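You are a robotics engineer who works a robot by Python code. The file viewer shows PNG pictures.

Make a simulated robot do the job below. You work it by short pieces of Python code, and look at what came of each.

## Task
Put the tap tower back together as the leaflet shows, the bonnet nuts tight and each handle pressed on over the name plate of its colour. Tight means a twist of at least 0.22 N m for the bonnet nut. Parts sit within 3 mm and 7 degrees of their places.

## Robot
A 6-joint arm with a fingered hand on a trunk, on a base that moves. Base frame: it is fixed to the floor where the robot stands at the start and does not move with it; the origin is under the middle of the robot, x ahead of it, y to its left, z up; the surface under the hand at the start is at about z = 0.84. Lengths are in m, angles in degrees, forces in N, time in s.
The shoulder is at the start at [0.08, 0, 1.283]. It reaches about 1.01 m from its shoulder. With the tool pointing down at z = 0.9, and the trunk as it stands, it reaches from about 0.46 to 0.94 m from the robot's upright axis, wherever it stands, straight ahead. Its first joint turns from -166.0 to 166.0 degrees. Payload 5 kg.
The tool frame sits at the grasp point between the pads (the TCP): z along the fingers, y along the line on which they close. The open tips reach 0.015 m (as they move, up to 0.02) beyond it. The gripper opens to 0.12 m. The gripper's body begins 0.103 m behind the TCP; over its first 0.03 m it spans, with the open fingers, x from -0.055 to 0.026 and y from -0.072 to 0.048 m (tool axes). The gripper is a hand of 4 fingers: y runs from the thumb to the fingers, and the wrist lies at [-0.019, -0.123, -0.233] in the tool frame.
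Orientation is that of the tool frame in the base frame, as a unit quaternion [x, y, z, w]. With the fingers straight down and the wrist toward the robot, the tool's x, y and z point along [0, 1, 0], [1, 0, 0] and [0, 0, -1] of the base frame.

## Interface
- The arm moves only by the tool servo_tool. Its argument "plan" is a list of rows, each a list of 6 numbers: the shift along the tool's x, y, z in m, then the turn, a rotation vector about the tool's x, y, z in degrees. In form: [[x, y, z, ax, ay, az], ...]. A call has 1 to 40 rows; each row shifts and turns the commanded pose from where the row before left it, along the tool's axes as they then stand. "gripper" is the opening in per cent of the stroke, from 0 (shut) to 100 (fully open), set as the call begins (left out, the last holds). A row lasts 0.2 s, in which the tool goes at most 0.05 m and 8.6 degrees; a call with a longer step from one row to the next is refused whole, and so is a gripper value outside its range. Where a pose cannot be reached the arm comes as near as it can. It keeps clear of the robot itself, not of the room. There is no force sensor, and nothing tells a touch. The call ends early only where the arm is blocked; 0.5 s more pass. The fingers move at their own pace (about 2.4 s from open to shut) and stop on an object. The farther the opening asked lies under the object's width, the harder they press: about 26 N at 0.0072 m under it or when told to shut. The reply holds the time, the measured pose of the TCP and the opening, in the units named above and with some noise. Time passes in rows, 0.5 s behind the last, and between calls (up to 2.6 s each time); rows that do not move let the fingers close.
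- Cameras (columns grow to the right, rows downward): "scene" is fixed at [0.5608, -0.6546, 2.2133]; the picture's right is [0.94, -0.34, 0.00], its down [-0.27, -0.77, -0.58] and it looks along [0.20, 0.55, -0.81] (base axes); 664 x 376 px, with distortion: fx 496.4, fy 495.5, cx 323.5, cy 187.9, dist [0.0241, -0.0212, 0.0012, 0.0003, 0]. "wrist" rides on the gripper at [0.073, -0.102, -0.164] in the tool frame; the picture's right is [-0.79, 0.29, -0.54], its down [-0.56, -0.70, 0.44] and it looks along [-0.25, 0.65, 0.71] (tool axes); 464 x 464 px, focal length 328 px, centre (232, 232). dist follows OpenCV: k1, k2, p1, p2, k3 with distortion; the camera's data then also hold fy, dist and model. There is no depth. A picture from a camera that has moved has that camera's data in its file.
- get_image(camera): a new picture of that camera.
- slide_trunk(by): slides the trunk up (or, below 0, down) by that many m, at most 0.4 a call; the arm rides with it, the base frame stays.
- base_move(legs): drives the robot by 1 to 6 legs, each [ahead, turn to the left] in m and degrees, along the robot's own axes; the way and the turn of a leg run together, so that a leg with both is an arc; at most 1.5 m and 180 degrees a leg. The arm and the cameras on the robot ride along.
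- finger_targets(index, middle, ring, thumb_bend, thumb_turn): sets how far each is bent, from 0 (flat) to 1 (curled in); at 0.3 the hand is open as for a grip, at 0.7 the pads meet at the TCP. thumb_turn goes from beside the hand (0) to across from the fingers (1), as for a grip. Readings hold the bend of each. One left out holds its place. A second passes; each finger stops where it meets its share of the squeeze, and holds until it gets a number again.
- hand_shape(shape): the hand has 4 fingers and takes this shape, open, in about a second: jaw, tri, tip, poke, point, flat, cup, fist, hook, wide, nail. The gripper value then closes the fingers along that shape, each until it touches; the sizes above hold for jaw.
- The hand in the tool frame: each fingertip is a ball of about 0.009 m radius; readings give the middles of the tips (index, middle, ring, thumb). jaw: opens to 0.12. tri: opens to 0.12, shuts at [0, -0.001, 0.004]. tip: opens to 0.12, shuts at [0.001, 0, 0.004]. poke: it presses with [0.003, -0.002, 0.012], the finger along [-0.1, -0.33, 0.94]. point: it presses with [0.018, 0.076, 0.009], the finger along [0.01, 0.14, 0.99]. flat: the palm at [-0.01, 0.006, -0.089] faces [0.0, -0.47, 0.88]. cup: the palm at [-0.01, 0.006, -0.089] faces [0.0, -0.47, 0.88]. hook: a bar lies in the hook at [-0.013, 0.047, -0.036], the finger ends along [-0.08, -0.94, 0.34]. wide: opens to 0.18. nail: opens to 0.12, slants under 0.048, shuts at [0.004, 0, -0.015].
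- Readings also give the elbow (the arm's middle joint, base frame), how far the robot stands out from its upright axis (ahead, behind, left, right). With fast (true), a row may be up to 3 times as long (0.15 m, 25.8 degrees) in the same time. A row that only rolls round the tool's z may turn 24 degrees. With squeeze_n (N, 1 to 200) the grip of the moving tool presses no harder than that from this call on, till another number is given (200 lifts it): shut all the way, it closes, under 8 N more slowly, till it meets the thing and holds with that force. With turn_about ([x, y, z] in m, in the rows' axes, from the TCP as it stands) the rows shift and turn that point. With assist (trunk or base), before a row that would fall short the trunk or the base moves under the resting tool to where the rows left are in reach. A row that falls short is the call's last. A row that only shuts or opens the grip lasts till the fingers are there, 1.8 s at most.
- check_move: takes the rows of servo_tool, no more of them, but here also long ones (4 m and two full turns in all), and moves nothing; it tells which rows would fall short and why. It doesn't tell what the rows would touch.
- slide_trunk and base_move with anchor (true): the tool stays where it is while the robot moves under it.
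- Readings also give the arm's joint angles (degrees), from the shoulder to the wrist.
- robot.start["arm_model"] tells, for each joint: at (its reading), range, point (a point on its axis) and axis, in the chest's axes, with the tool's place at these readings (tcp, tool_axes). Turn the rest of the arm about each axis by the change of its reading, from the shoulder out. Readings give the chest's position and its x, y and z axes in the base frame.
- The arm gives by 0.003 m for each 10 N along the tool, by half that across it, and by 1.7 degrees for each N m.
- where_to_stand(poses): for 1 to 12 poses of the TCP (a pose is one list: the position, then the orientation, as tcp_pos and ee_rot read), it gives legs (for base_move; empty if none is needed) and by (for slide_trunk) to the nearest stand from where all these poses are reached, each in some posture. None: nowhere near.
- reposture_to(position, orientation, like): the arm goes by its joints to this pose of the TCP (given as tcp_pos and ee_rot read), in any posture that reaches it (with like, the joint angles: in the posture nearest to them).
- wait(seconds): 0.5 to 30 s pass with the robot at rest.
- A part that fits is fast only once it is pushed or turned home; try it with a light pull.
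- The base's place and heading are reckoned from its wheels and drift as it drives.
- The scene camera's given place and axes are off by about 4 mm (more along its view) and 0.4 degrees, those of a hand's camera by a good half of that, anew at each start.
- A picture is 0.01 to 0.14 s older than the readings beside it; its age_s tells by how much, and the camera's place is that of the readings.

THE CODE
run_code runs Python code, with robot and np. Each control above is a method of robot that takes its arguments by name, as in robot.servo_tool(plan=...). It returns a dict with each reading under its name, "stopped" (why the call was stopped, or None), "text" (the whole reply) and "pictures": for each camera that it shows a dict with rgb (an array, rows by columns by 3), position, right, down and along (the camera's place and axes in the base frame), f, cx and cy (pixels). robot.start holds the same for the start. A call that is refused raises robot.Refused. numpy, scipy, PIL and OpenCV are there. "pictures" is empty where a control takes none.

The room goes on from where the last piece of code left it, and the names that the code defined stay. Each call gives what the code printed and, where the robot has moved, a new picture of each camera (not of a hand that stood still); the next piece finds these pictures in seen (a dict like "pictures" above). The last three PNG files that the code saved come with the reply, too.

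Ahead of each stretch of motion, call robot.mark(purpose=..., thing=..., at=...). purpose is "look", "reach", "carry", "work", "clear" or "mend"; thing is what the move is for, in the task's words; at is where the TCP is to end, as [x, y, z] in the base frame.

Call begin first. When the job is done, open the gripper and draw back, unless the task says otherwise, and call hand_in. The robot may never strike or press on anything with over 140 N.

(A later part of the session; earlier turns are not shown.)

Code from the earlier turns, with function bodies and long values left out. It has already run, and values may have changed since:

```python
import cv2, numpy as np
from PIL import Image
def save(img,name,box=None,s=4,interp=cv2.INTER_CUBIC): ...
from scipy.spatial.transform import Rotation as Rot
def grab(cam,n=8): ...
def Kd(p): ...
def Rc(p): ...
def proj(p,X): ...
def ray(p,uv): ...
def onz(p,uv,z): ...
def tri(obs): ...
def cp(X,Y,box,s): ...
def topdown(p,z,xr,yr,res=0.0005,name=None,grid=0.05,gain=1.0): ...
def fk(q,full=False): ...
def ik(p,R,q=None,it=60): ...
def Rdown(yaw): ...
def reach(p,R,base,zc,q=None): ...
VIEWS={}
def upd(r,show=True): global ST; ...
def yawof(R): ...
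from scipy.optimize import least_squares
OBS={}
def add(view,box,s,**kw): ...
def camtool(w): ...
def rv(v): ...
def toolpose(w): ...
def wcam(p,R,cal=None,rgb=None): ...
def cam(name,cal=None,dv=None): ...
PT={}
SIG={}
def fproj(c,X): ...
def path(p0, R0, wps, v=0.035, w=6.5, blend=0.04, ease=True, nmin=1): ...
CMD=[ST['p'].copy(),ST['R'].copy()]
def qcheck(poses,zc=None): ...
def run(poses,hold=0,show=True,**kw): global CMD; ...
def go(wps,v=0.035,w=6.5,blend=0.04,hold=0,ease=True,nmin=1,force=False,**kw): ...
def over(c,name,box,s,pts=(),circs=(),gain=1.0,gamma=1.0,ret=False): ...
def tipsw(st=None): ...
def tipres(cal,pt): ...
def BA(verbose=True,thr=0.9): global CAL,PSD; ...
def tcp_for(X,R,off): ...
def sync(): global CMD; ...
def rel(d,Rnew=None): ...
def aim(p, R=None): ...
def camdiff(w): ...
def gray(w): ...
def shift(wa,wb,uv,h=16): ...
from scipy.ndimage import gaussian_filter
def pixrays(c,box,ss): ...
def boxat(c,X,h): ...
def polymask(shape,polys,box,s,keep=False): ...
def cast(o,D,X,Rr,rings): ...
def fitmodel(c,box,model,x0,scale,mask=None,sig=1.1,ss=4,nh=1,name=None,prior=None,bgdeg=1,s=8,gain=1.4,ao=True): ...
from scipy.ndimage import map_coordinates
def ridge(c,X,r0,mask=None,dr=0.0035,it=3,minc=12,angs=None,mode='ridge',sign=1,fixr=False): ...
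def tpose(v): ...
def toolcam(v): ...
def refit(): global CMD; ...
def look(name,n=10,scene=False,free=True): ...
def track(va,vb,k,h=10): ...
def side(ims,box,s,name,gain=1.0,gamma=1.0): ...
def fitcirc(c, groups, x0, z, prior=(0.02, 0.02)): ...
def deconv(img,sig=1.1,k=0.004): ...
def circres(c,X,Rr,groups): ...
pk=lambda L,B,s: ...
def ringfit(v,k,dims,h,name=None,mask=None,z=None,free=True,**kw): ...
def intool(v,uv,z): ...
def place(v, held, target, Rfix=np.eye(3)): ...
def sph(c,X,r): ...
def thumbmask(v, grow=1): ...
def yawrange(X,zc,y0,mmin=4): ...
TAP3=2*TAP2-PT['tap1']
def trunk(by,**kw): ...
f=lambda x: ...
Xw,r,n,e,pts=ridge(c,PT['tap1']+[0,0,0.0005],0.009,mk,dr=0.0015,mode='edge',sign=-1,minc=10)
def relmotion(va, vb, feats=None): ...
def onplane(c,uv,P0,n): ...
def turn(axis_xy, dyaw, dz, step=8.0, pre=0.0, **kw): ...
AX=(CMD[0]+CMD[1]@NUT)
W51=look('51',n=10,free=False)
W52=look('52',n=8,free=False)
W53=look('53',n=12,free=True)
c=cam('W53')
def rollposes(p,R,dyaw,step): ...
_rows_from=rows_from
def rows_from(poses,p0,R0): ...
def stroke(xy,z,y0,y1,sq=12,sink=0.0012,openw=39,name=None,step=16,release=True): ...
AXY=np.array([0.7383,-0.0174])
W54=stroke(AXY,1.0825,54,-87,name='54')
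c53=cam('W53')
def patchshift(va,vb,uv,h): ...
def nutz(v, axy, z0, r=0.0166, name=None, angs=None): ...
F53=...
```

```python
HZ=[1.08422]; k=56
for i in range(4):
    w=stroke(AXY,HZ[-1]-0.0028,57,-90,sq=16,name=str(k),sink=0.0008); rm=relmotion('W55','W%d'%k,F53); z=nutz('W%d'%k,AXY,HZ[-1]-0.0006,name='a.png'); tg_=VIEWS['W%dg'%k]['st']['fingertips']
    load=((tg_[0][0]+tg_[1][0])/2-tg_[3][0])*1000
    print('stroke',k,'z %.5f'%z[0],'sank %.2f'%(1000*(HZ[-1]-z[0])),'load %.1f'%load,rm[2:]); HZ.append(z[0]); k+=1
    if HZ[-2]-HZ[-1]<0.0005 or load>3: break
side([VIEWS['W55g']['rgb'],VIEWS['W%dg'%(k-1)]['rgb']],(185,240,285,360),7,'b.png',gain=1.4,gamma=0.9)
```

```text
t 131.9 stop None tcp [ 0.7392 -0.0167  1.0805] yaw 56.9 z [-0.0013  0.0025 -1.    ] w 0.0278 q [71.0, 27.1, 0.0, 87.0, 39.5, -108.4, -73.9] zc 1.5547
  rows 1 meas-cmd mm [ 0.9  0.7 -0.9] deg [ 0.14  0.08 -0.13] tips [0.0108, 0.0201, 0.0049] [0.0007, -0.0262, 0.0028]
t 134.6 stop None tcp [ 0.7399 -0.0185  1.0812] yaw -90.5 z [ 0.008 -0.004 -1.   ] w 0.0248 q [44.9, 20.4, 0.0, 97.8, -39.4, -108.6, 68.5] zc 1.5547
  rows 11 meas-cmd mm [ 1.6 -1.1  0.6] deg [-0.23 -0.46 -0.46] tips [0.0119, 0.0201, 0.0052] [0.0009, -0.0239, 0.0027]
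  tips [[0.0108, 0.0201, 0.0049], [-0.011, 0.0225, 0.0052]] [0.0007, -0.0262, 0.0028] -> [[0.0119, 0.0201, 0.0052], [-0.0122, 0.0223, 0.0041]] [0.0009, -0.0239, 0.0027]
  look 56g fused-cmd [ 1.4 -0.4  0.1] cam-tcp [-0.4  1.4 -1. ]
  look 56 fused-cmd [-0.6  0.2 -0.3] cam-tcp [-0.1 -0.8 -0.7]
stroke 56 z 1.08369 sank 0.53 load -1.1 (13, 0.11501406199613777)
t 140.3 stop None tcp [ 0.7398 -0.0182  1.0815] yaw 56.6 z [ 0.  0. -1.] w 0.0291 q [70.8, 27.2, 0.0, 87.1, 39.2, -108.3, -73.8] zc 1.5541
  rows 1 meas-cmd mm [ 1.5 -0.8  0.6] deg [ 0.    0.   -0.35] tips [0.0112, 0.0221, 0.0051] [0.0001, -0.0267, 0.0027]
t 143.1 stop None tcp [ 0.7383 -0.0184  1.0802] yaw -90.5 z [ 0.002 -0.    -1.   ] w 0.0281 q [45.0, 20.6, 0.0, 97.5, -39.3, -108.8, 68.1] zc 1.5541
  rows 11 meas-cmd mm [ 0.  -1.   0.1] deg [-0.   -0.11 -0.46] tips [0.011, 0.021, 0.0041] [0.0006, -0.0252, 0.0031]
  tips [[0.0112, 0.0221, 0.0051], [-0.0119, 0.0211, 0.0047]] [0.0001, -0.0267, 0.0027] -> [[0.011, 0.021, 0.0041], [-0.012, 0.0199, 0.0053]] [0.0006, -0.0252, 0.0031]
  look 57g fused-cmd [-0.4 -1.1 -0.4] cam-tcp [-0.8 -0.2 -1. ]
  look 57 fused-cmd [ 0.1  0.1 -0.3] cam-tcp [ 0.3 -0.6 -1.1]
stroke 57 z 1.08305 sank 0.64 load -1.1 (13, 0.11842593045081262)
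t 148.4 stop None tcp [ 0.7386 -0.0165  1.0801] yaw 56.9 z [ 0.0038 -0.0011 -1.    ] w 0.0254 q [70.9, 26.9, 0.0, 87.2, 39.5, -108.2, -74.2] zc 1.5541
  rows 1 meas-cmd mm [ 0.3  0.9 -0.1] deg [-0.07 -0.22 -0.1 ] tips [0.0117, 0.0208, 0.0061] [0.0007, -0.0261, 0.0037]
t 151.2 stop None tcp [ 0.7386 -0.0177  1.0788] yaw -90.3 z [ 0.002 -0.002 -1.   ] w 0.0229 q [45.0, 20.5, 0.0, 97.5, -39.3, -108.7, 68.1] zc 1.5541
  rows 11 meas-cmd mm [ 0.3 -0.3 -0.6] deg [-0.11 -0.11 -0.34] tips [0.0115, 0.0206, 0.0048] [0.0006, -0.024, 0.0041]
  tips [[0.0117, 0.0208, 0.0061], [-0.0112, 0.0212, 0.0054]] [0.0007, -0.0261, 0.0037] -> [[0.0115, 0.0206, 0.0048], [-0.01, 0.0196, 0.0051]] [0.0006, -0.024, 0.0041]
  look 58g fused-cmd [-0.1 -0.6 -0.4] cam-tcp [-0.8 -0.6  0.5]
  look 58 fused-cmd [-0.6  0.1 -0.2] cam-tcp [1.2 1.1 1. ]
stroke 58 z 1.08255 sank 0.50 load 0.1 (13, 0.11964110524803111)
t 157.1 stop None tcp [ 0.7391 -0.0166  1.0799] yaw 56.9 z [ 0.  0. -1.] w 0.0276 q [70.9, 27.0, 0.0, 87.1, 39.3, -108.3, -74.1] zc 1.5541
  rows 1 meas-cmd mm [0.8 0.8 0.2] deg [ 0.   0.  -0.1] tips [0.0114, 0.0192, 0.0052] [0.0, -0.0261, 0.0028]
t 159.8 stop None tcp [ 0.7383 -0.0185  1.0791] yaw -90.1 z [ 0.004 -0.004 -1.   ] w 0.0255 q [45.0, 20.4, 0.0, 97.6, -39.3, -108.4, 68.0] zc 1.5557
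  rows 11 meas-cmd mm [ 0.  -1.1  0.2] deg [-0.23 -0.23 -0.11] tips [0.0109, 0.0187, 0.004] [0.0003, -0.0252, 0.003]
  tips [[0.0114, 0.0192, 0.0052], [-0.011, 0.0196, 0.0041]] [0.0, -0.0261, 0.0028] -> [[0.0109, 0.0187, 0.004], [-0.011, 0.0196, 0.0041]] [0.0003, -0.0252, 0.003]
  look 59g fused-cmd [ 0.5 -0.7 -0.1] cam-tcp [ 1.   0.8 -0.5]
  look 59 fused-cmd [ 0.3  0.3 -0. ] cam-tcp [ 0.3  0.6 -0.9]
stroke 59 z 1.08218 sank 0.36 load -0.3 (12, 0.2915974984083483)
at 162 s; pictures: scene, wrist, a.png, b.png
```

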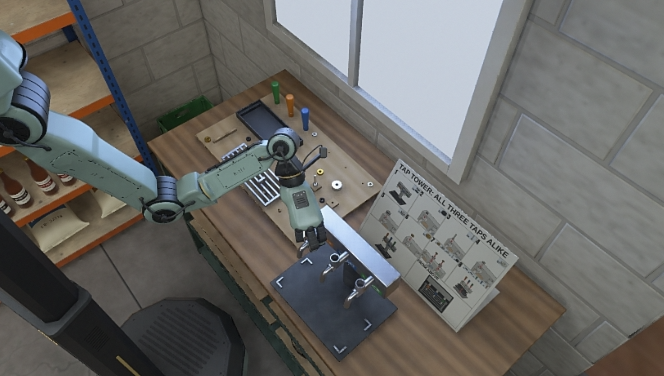

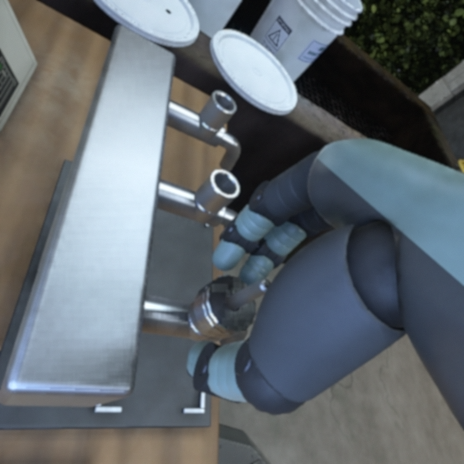

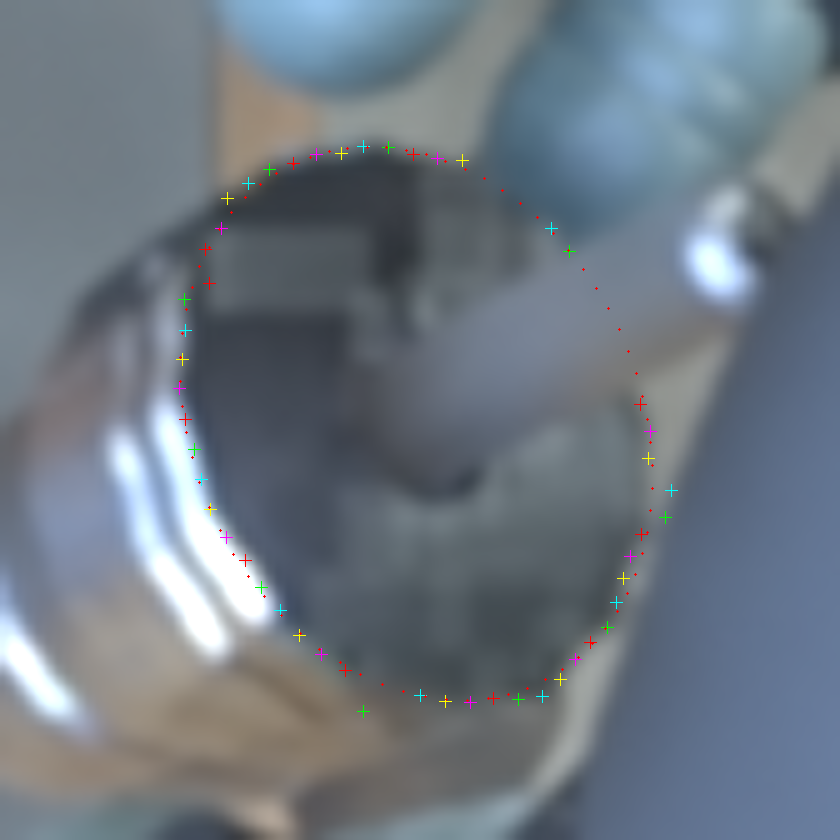

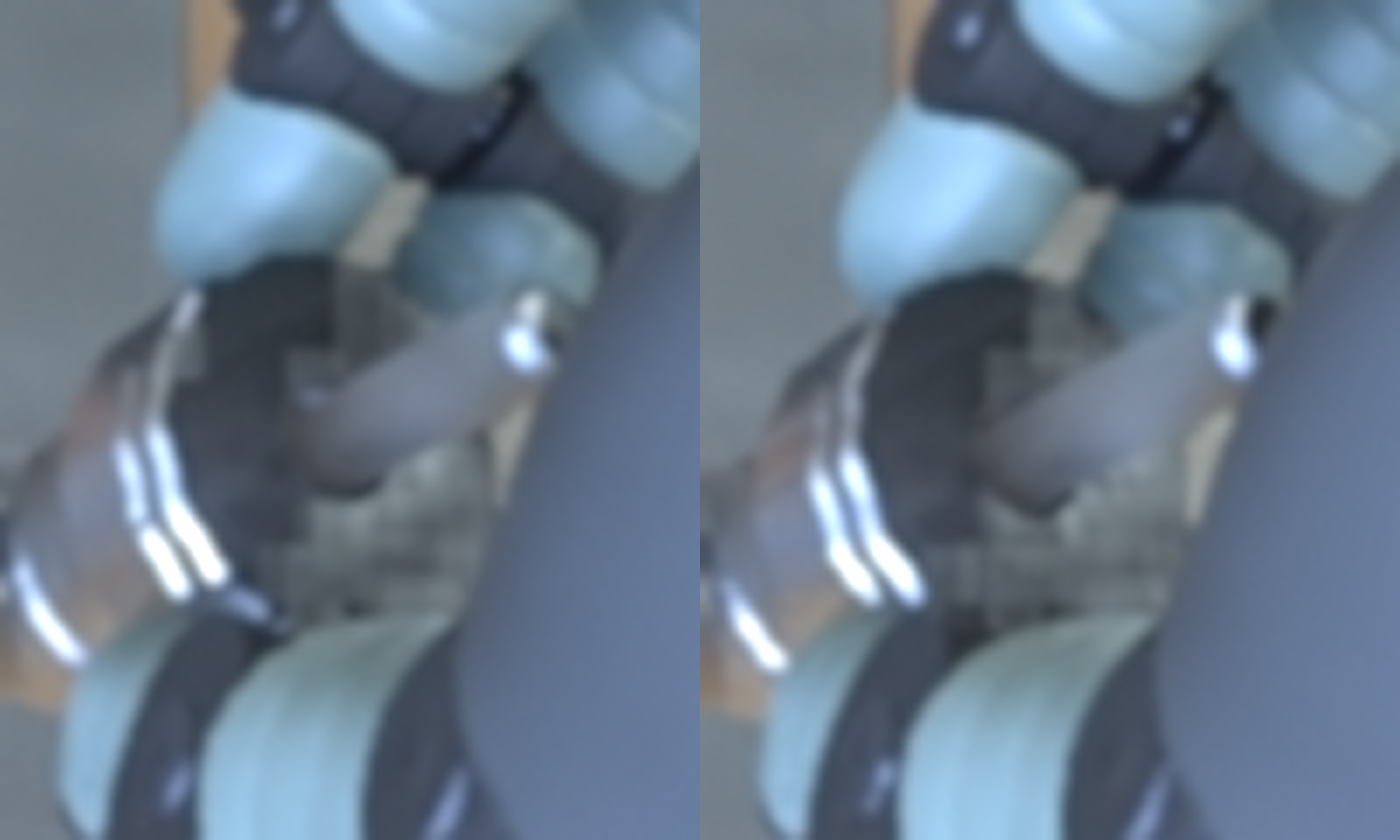

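```python
def loadof(v):
    t=VIEWS[v]['st']['fingertips']; return ((t[0][0]+t[1][0])/2-t[3][0])*1000
for i in range(3):
    w=stroke(AXY,HZ[-1]-0.0028,57,-90,sq=16,name=str(k),sink=0.0006); rm=relmotion('W55','W%d'%k,F53); z=nutz('W%d'%k,AXY,HZ[-1]-0.0005,name='a.png'); load=loadof('W%dg'%k)
    print('stroke',k,'z %.5f'%z[0],'sank %.2f'%(1000*(HZ[-1]-z[0])),'load %.1f'%load,rm[2:]); HZ.append(z[0]); k+=1
    if HZ[-2]-HZ[-1]<0.00035 or load>1.5: break
side([VIEWS['W59g']['rgb'],VIEWS['W%dg'%(k-1)]['rgb']],(185,240,285,360),7,'b.png',gain=1.4,gamma=0.9)
```

```text
t 165.5 stop None tcp [ 0.7382 -0.0167  1.0799] yaw 56.8 z [-0.0013  0.0025 -1.    ] w 0.0295 q [71.0, 26.9, 0.0, 87.1, 39.5, -108.3, -74.1] zc 1.5554
  rows 1 meas-cmd mm [-0.1  0.7  0.5] deg [ 0.14  0.08 -0.24] tips [0.0127, 0.0208, 0.0042] [0.0003, -0.0265, 0.003]
t 168.2 stop None tcp [ 0.7398 -0.0174  1.0782] yaw -90.1 z [-0.    -0.006 -1.   ] w 0.0257 q [44.9, 20.6, 0.0, 97.3, -39.4, -108.4, 68.0] zc 1.5553
  rows 11 meas-cmd mm [ 1.5  0.  -0.6] deg [-0.34  0.   -0.11] tips [0.0117, 0.0187, 0.004] [-0.0029, -0.0244, 0.0023]
  tips [[0.0127, 0.0208, 0.0042], [-0.0113, 0.0213, 0.0038]] [0.0003, -0.0265, 0.003] -> [[0.0117, 0.0187, 0.004], [-0.0116, 0.0207, 0.0057]] [-0.0029, -0.0244, 0.0023]
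  look 60g fused-cmd [ 1.2 -0.5 -0.6] cam-tcp [-0.7 -1.  -0.1]
  look 60 fused-cmd [0.5 0.2 0.1] cam-tcp [ 0.5 -0.5  0.2]
stroke 60 z 1.08157 sank 0.61 load 3.0 (13, 0.21290287168568886)
at 170 s; pictures: scene, wrist, a.png, b.png
```

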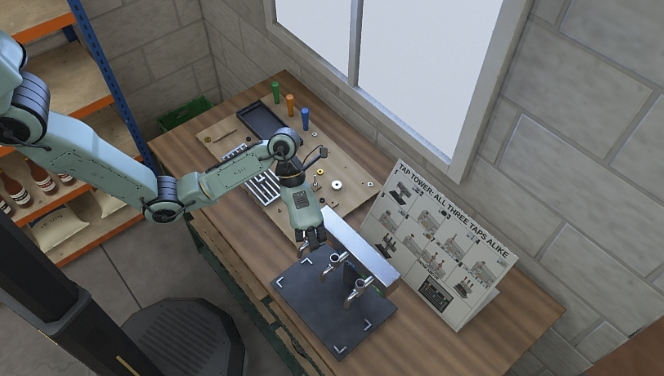

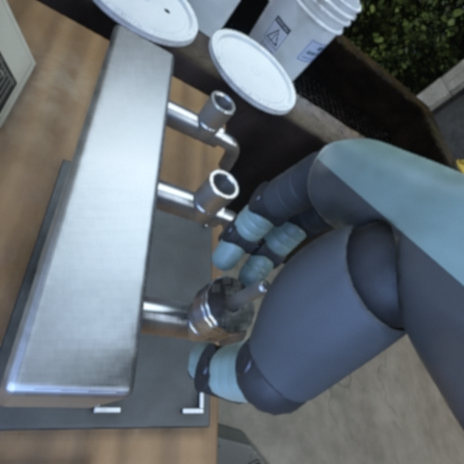

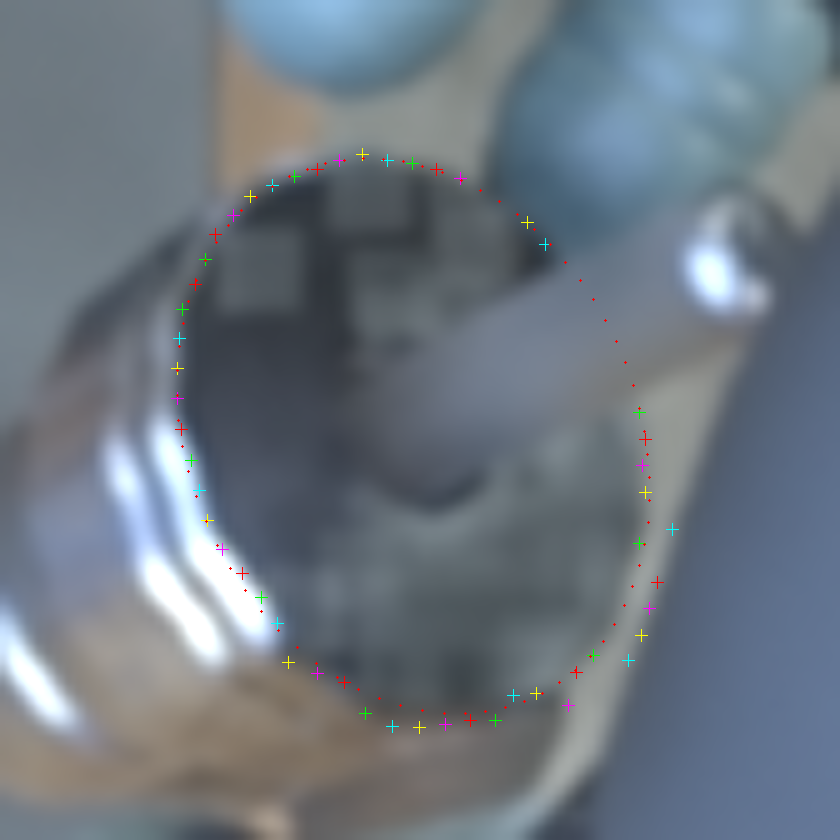

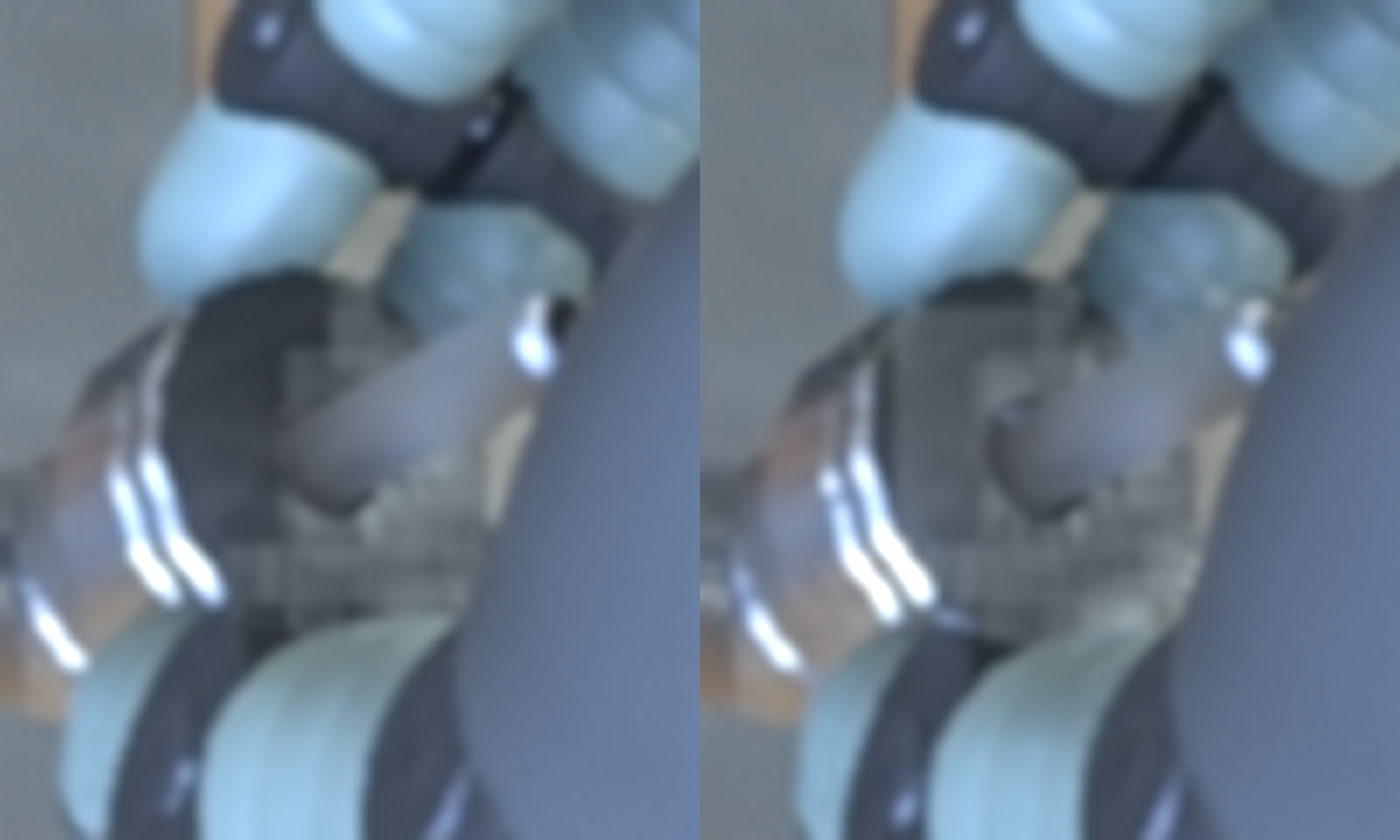

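```python
def yawerr(): return np.degrees(Rot.from_matrix(ST['R']@CMD[1].T).as_rotvec())[2]
def rep(tag):
    t=ST['fingertips']; print(tag,'yaw %.1f err %.2f'%(yawof(CMD[1]),yawerr()),'load %.1f'%(((t[0][0]+t[1][0])/2-t[3][0])*1000),t[0],t[1],t[3],'pos',(1000*(ST['p']-CMD[0])).round(1))
first=(np.r_[AXY,HZ[-1]-0.0032],Rdown(-85)); run([first]+rollposes(*first,75,22),show=False)
run([],hold=1,gripper=0,squeeze_n=20,show=False); rep('grip'); look('61a',n=6,free=False)
for j,dy in enumerate((-20,-20)):
    run(rollposes(*CMD,dy,6),show=False); rep('turn'); look('61'+'bc'[j],n=6,free=False)
side([VIEWS['W61'+j]['rgb'] for j in 'abc'],(180,240,280,375),6,'b.png',gain=1.4,gamma=0.9)
```

```text
grip yaw -10.0 err -0.39 load -0.3 [0.0118, 0.0201, 0.005] [-0.0124, 0.0202, 0.0042] [0.0, -0.0244, 0.0021] pos [ 1.9 -0.6 -0.3]
  look 61a fused-cmd [ 0.9 -0.7 -0.4] cam-tcp [-2.  -0.1 -0.3]
turn yaw -30.0 err 0.51 load 4.7 [0.0118, 0.0189, 0.0046] [-0.012, 0.0219, 0.0052] [-0.0048, -0.0238, 0.0032] pos [1.1 1.5 0.5]
  look 61b fused-cmd [1.  1.2 0.1] cam-tcp [-0.3 -0.6 -0.8]
turn yaw -50.0 err 0.50 load -6.9 [0.0105, 0.0181, 0.0059] [-0.012, 0.0223, 0.0049] [0.0062, -0.0222, 0.0031] pos [ 3.   1.3 -0.8]
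  look 61c fused-cmd [ 3.2  2.  -0.8] cam-tcp [ 0.5  1.5 -0.1]
at 176 s; pictures: scene, wrist, b.png
```

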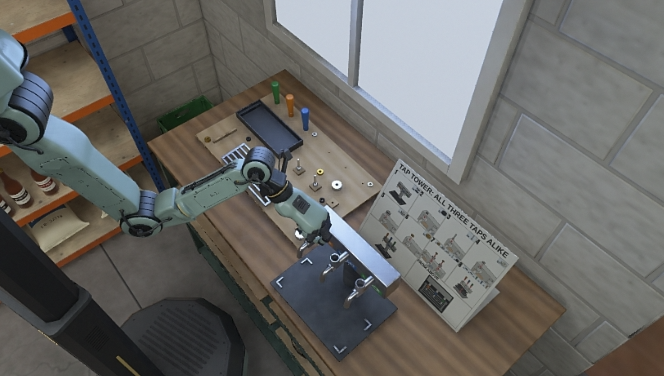

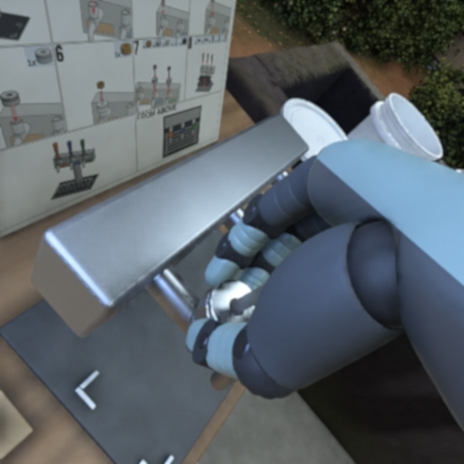

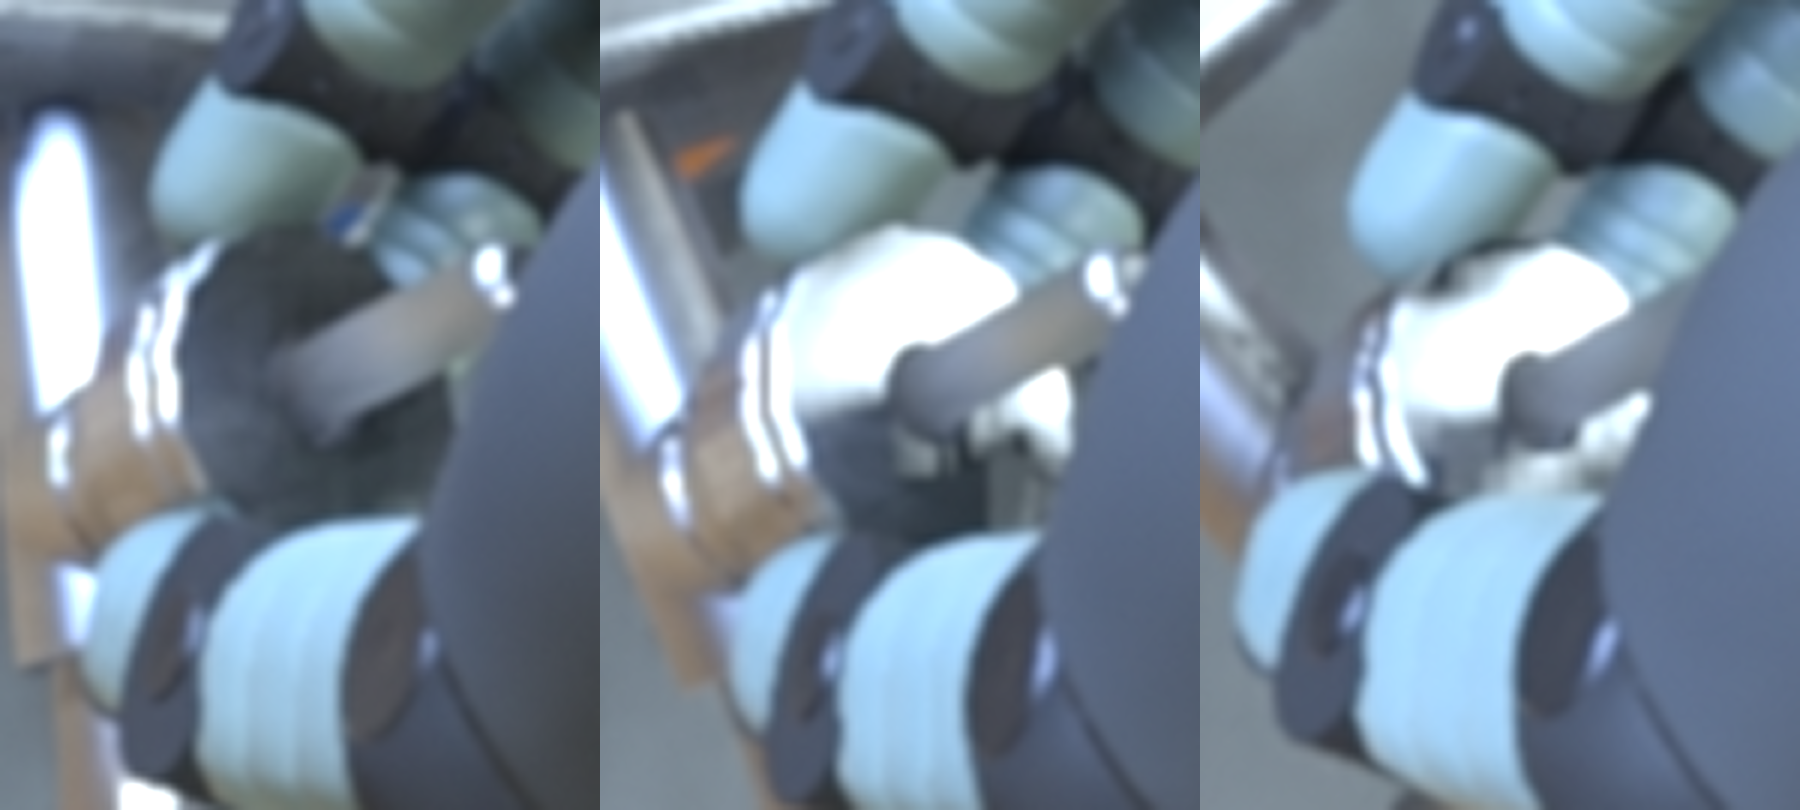

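```python
run([],hold=1,gripper=39,show=False); rep('open'); W61=look('61',n=10)
c=cam('W61')
def autofeats(v,maxn=40):
    # corner features with rough depths: head top, leaflet, plate
    c=cam(v); g=gray(VIEWS[v]); m=np.ones(g.shape,np.uint8); cv2.fillPoly(m,[np.array([[464,130],[320,125],[190,230],[170,330],[180,420],[300,430],[464,464]],np.int32)],0)
    return cv2.goodFeaturesToTrack(g,maxn,0.03,14,mask=m,blockSize=5).reshape(-1,2)
# leaflet plane from its corners
add('S0',(350,150),6,lfTL=(297,50),lfTR=(1015,648)); add('W1',(0,0),2.5,lfTL=(503,22),lfTR=(941,315)); add('W18',(0,0),3,lfTL=(343,70),lfTR=(1050,362),lfBL=(217,750)); add('W0',(0,0),2.5,lfBL=(443,246)); add('W9',(0,0),2.5,lfBL=(197,562),lfTR=(928,217))
LF=[tri([(cam(v),uv) for (v,kk),uv in OBS.items() if kk==k])[0] for k in('lfTL','lfTR','lfBL')]; print(LF)
LN=np.cross(LF[1]-LF[0],LF[2]-LF[0]); LN/=np.linalg.norm(LN)
FL61=[onplane(c,uv,LF[0],LN) for uv in((38,58),(60,55),(128,48),(100,88),(160,85),(205,70),(182,135),(75,160),(12,100),(150,110),(225,18))]
F61=FL61+[PT['hdFL'],PT['hdBL'],PT['Lbl'],PT['plBL'],onz(c,(305,147),1.062)[0],onz(c,(155,276),1.048)[0]]
print(relmotion('W61','W61c',F61))
print(nutz('W61',AXY,1.0813,name='a.png'))
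```

```text
open yaw -50.0 err -0.01 load -0.1 [0.0116, 0.0317, 0.005] [-0.0119, 0.0322, 0.0038] [-0.0001, -0.0343, 0.0036] pos [ 0.6  0.4 -0.4]
  look 61 fused-cmd [ 0.3  0.2 -0.4] cam-tcp [ 0.2  0.2 -1. ]
[array([1.0561, 0.1185, 1.1029]), array([ 1.1987, -0.2768,  1.1055]), array([0.9126, 0.0657, 0.845 ])]
(array([2.6771, 1.4965, 0.3889]), array([ 0.0079, -0.2137,  0.5468]), 16, 0.2882856251323519)
(np.float64(1.0812103642552366), np.float64(0.0007497933314438886), np.float64(0.017467684572770207), 53)
at 178 s; pictures: scene, wrist, a.png
```

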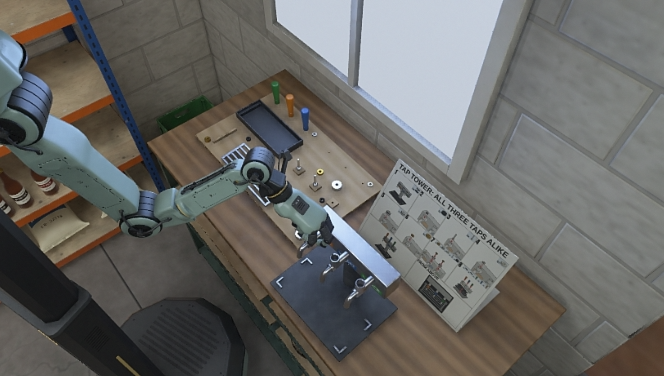

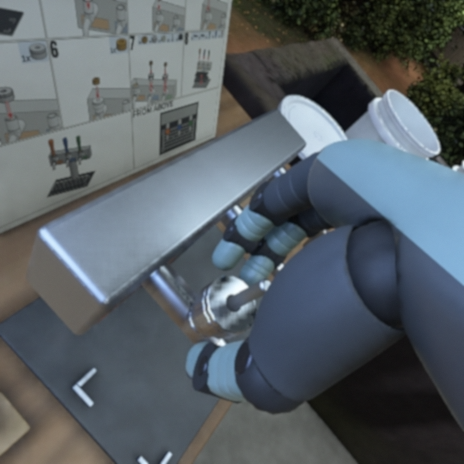

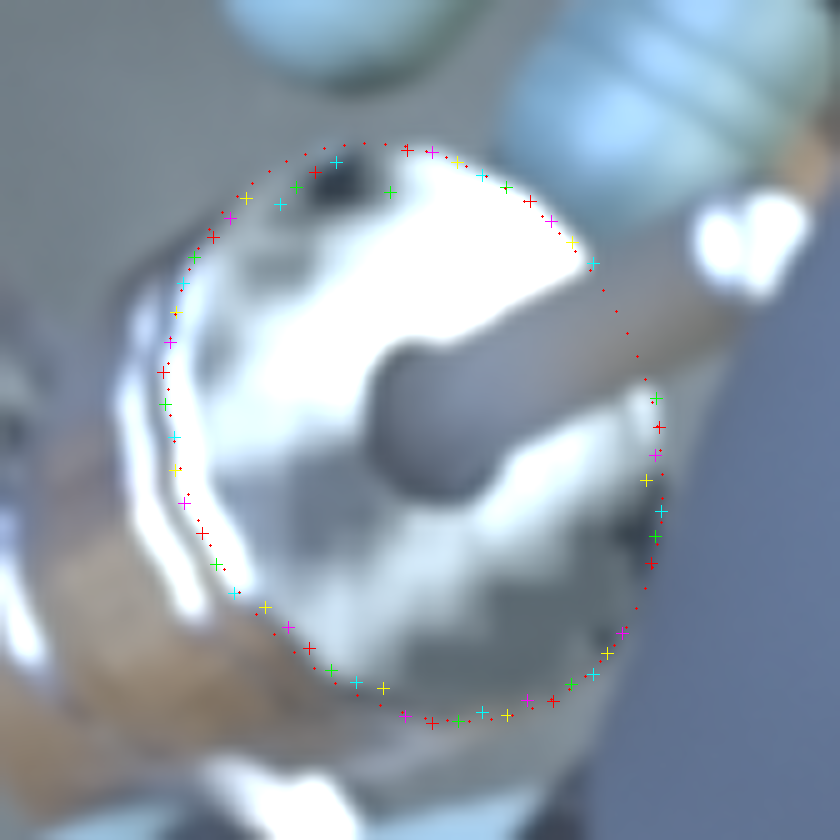

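```python
import inspect,time
s=grab('scene',8); s['st']=ST; VIEWS['S62']=s
over(cam('S62'),'scene.png',(0,0,664,376),2)
import os
print([f for f in os.listdir('.') if f.endswith('.png')][:200])
print(os.getcwd())
def mont(vs,name,n=3,sc=1.0):
    ims=[]
    for v in vs:
        im=np.clip(VIEWS[v]['rgb'],0,255).astype(np.uint8).copy(); cv2.putText(im,v,(5,20),0,0.7,(255,0,0),2); ims.append(im)
    while len(ims)%n: ims.append(np.zeros_like(ims[0]))
    Image.fromarray(np.vstack([np.hstack(ims[i:i+n]) for i in range(0,len(ims),n)])).save(name)
mont(['W0','W1','W2','W3','W4','W9','W10','W14','W15'],'m1.png')
mont(['W18','W31','W33','W35','W37','W43','W48','W53','W61'],'m2.png')
```

```text
['W1.png', 'leaf.png', 'a.png', 'W9_0.png', 'c.png', 'scene.png', 'W3.png', 'board.png', 'held.png', 'tower.png', 'wr.png', 'S0.png', 'W9_1.png', 'W5.png', 'b.png']
/workdir/runs/start0
at 178 s; pictures: scene.png, m1.png, m2.png
```

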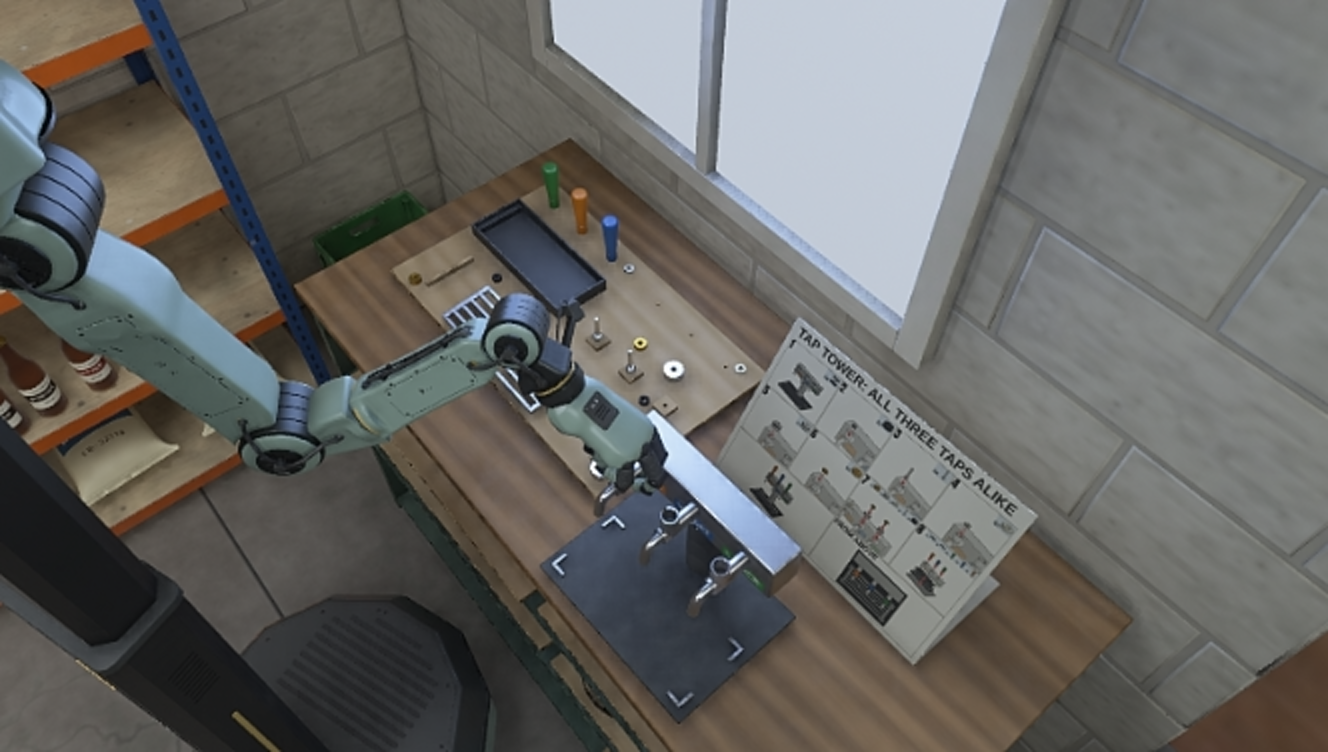

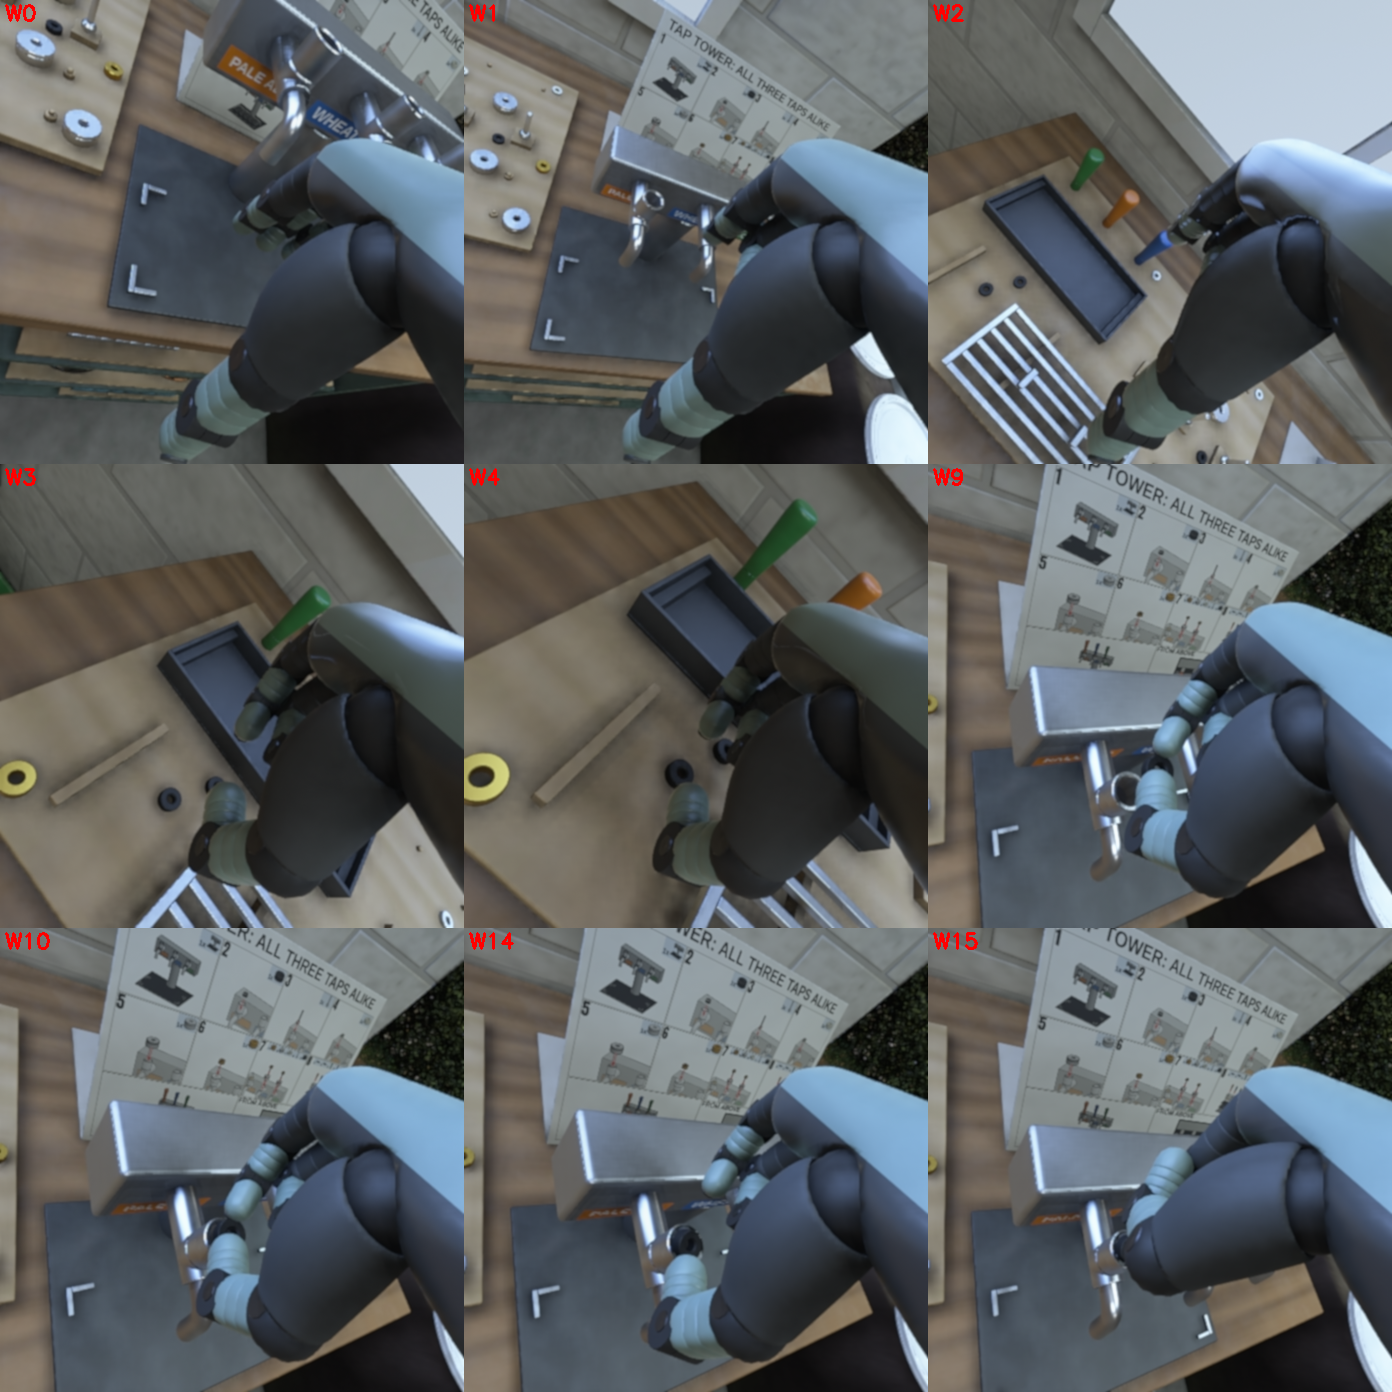

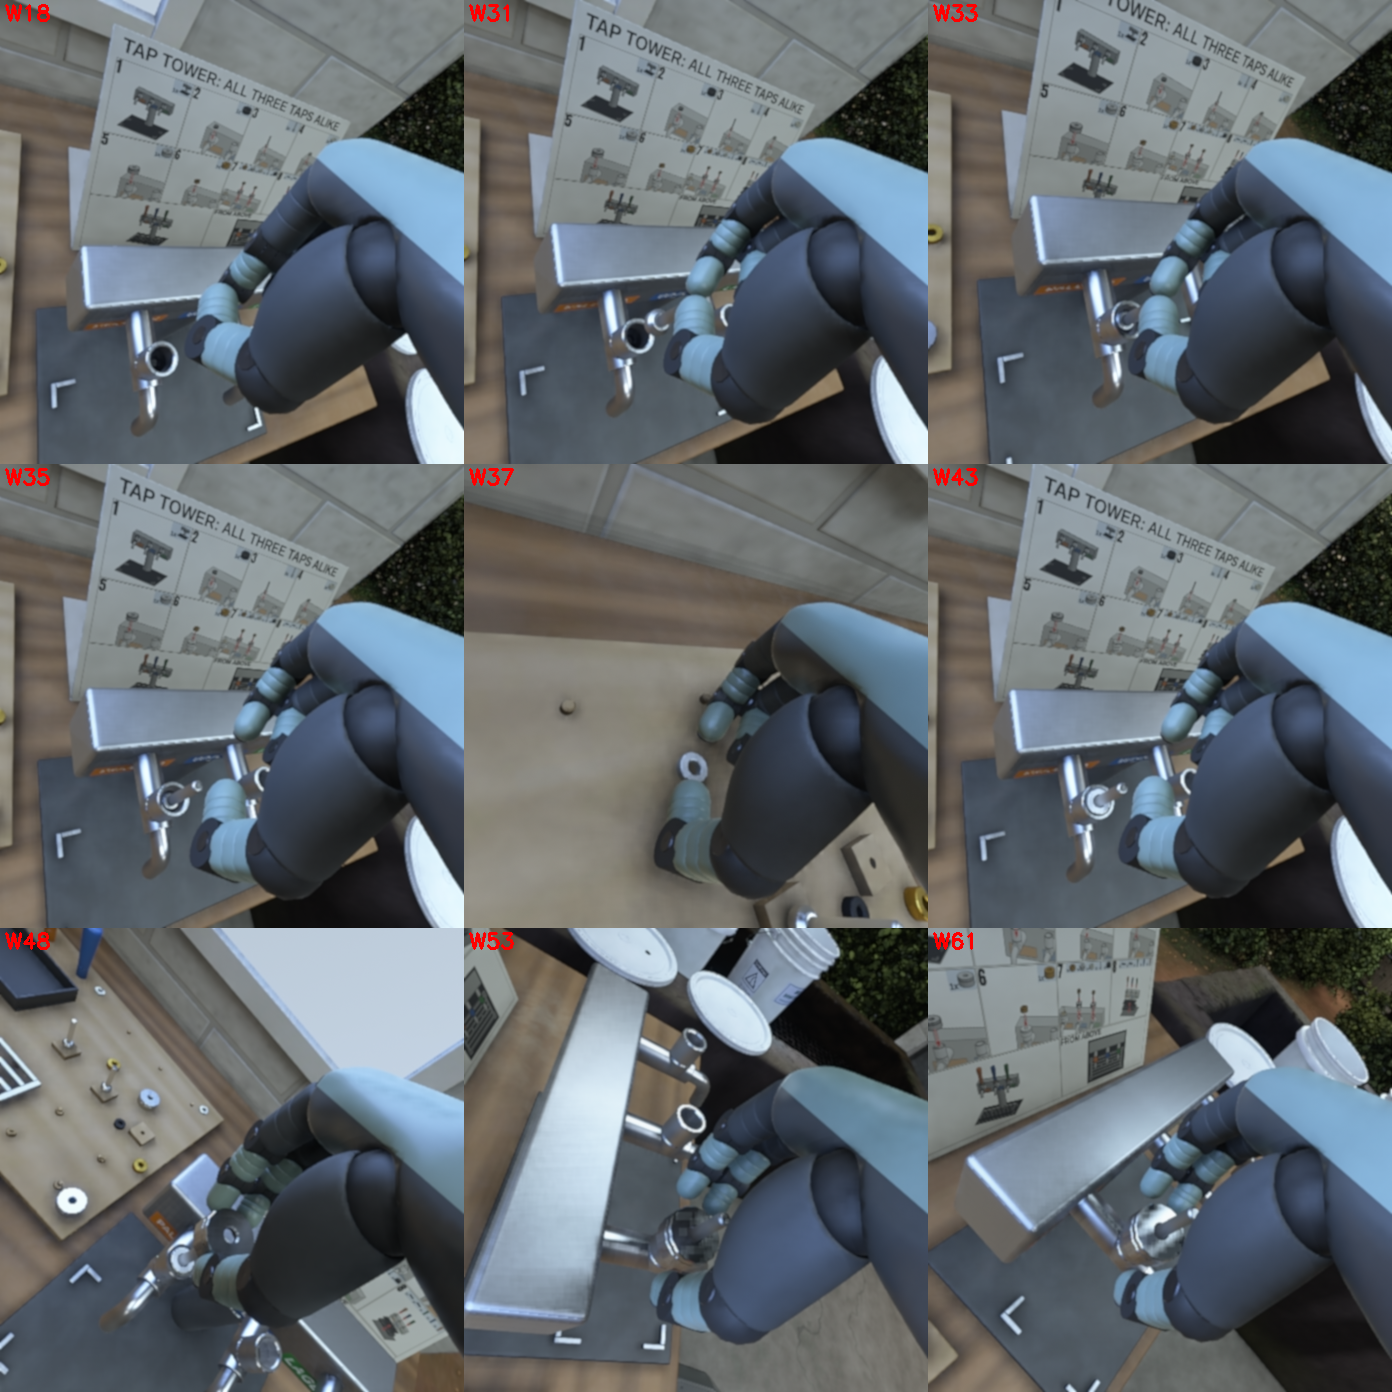

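```python
mont(['W54','W55','W56','W57','W58','W59','W60','W52','W51'],'m1.png')
c=cam('W61'); over(c,'a.png',(0,0,240,220),6,gain=1.5)
```

```text
at 178 s; pictures: m1.png, a.png
```

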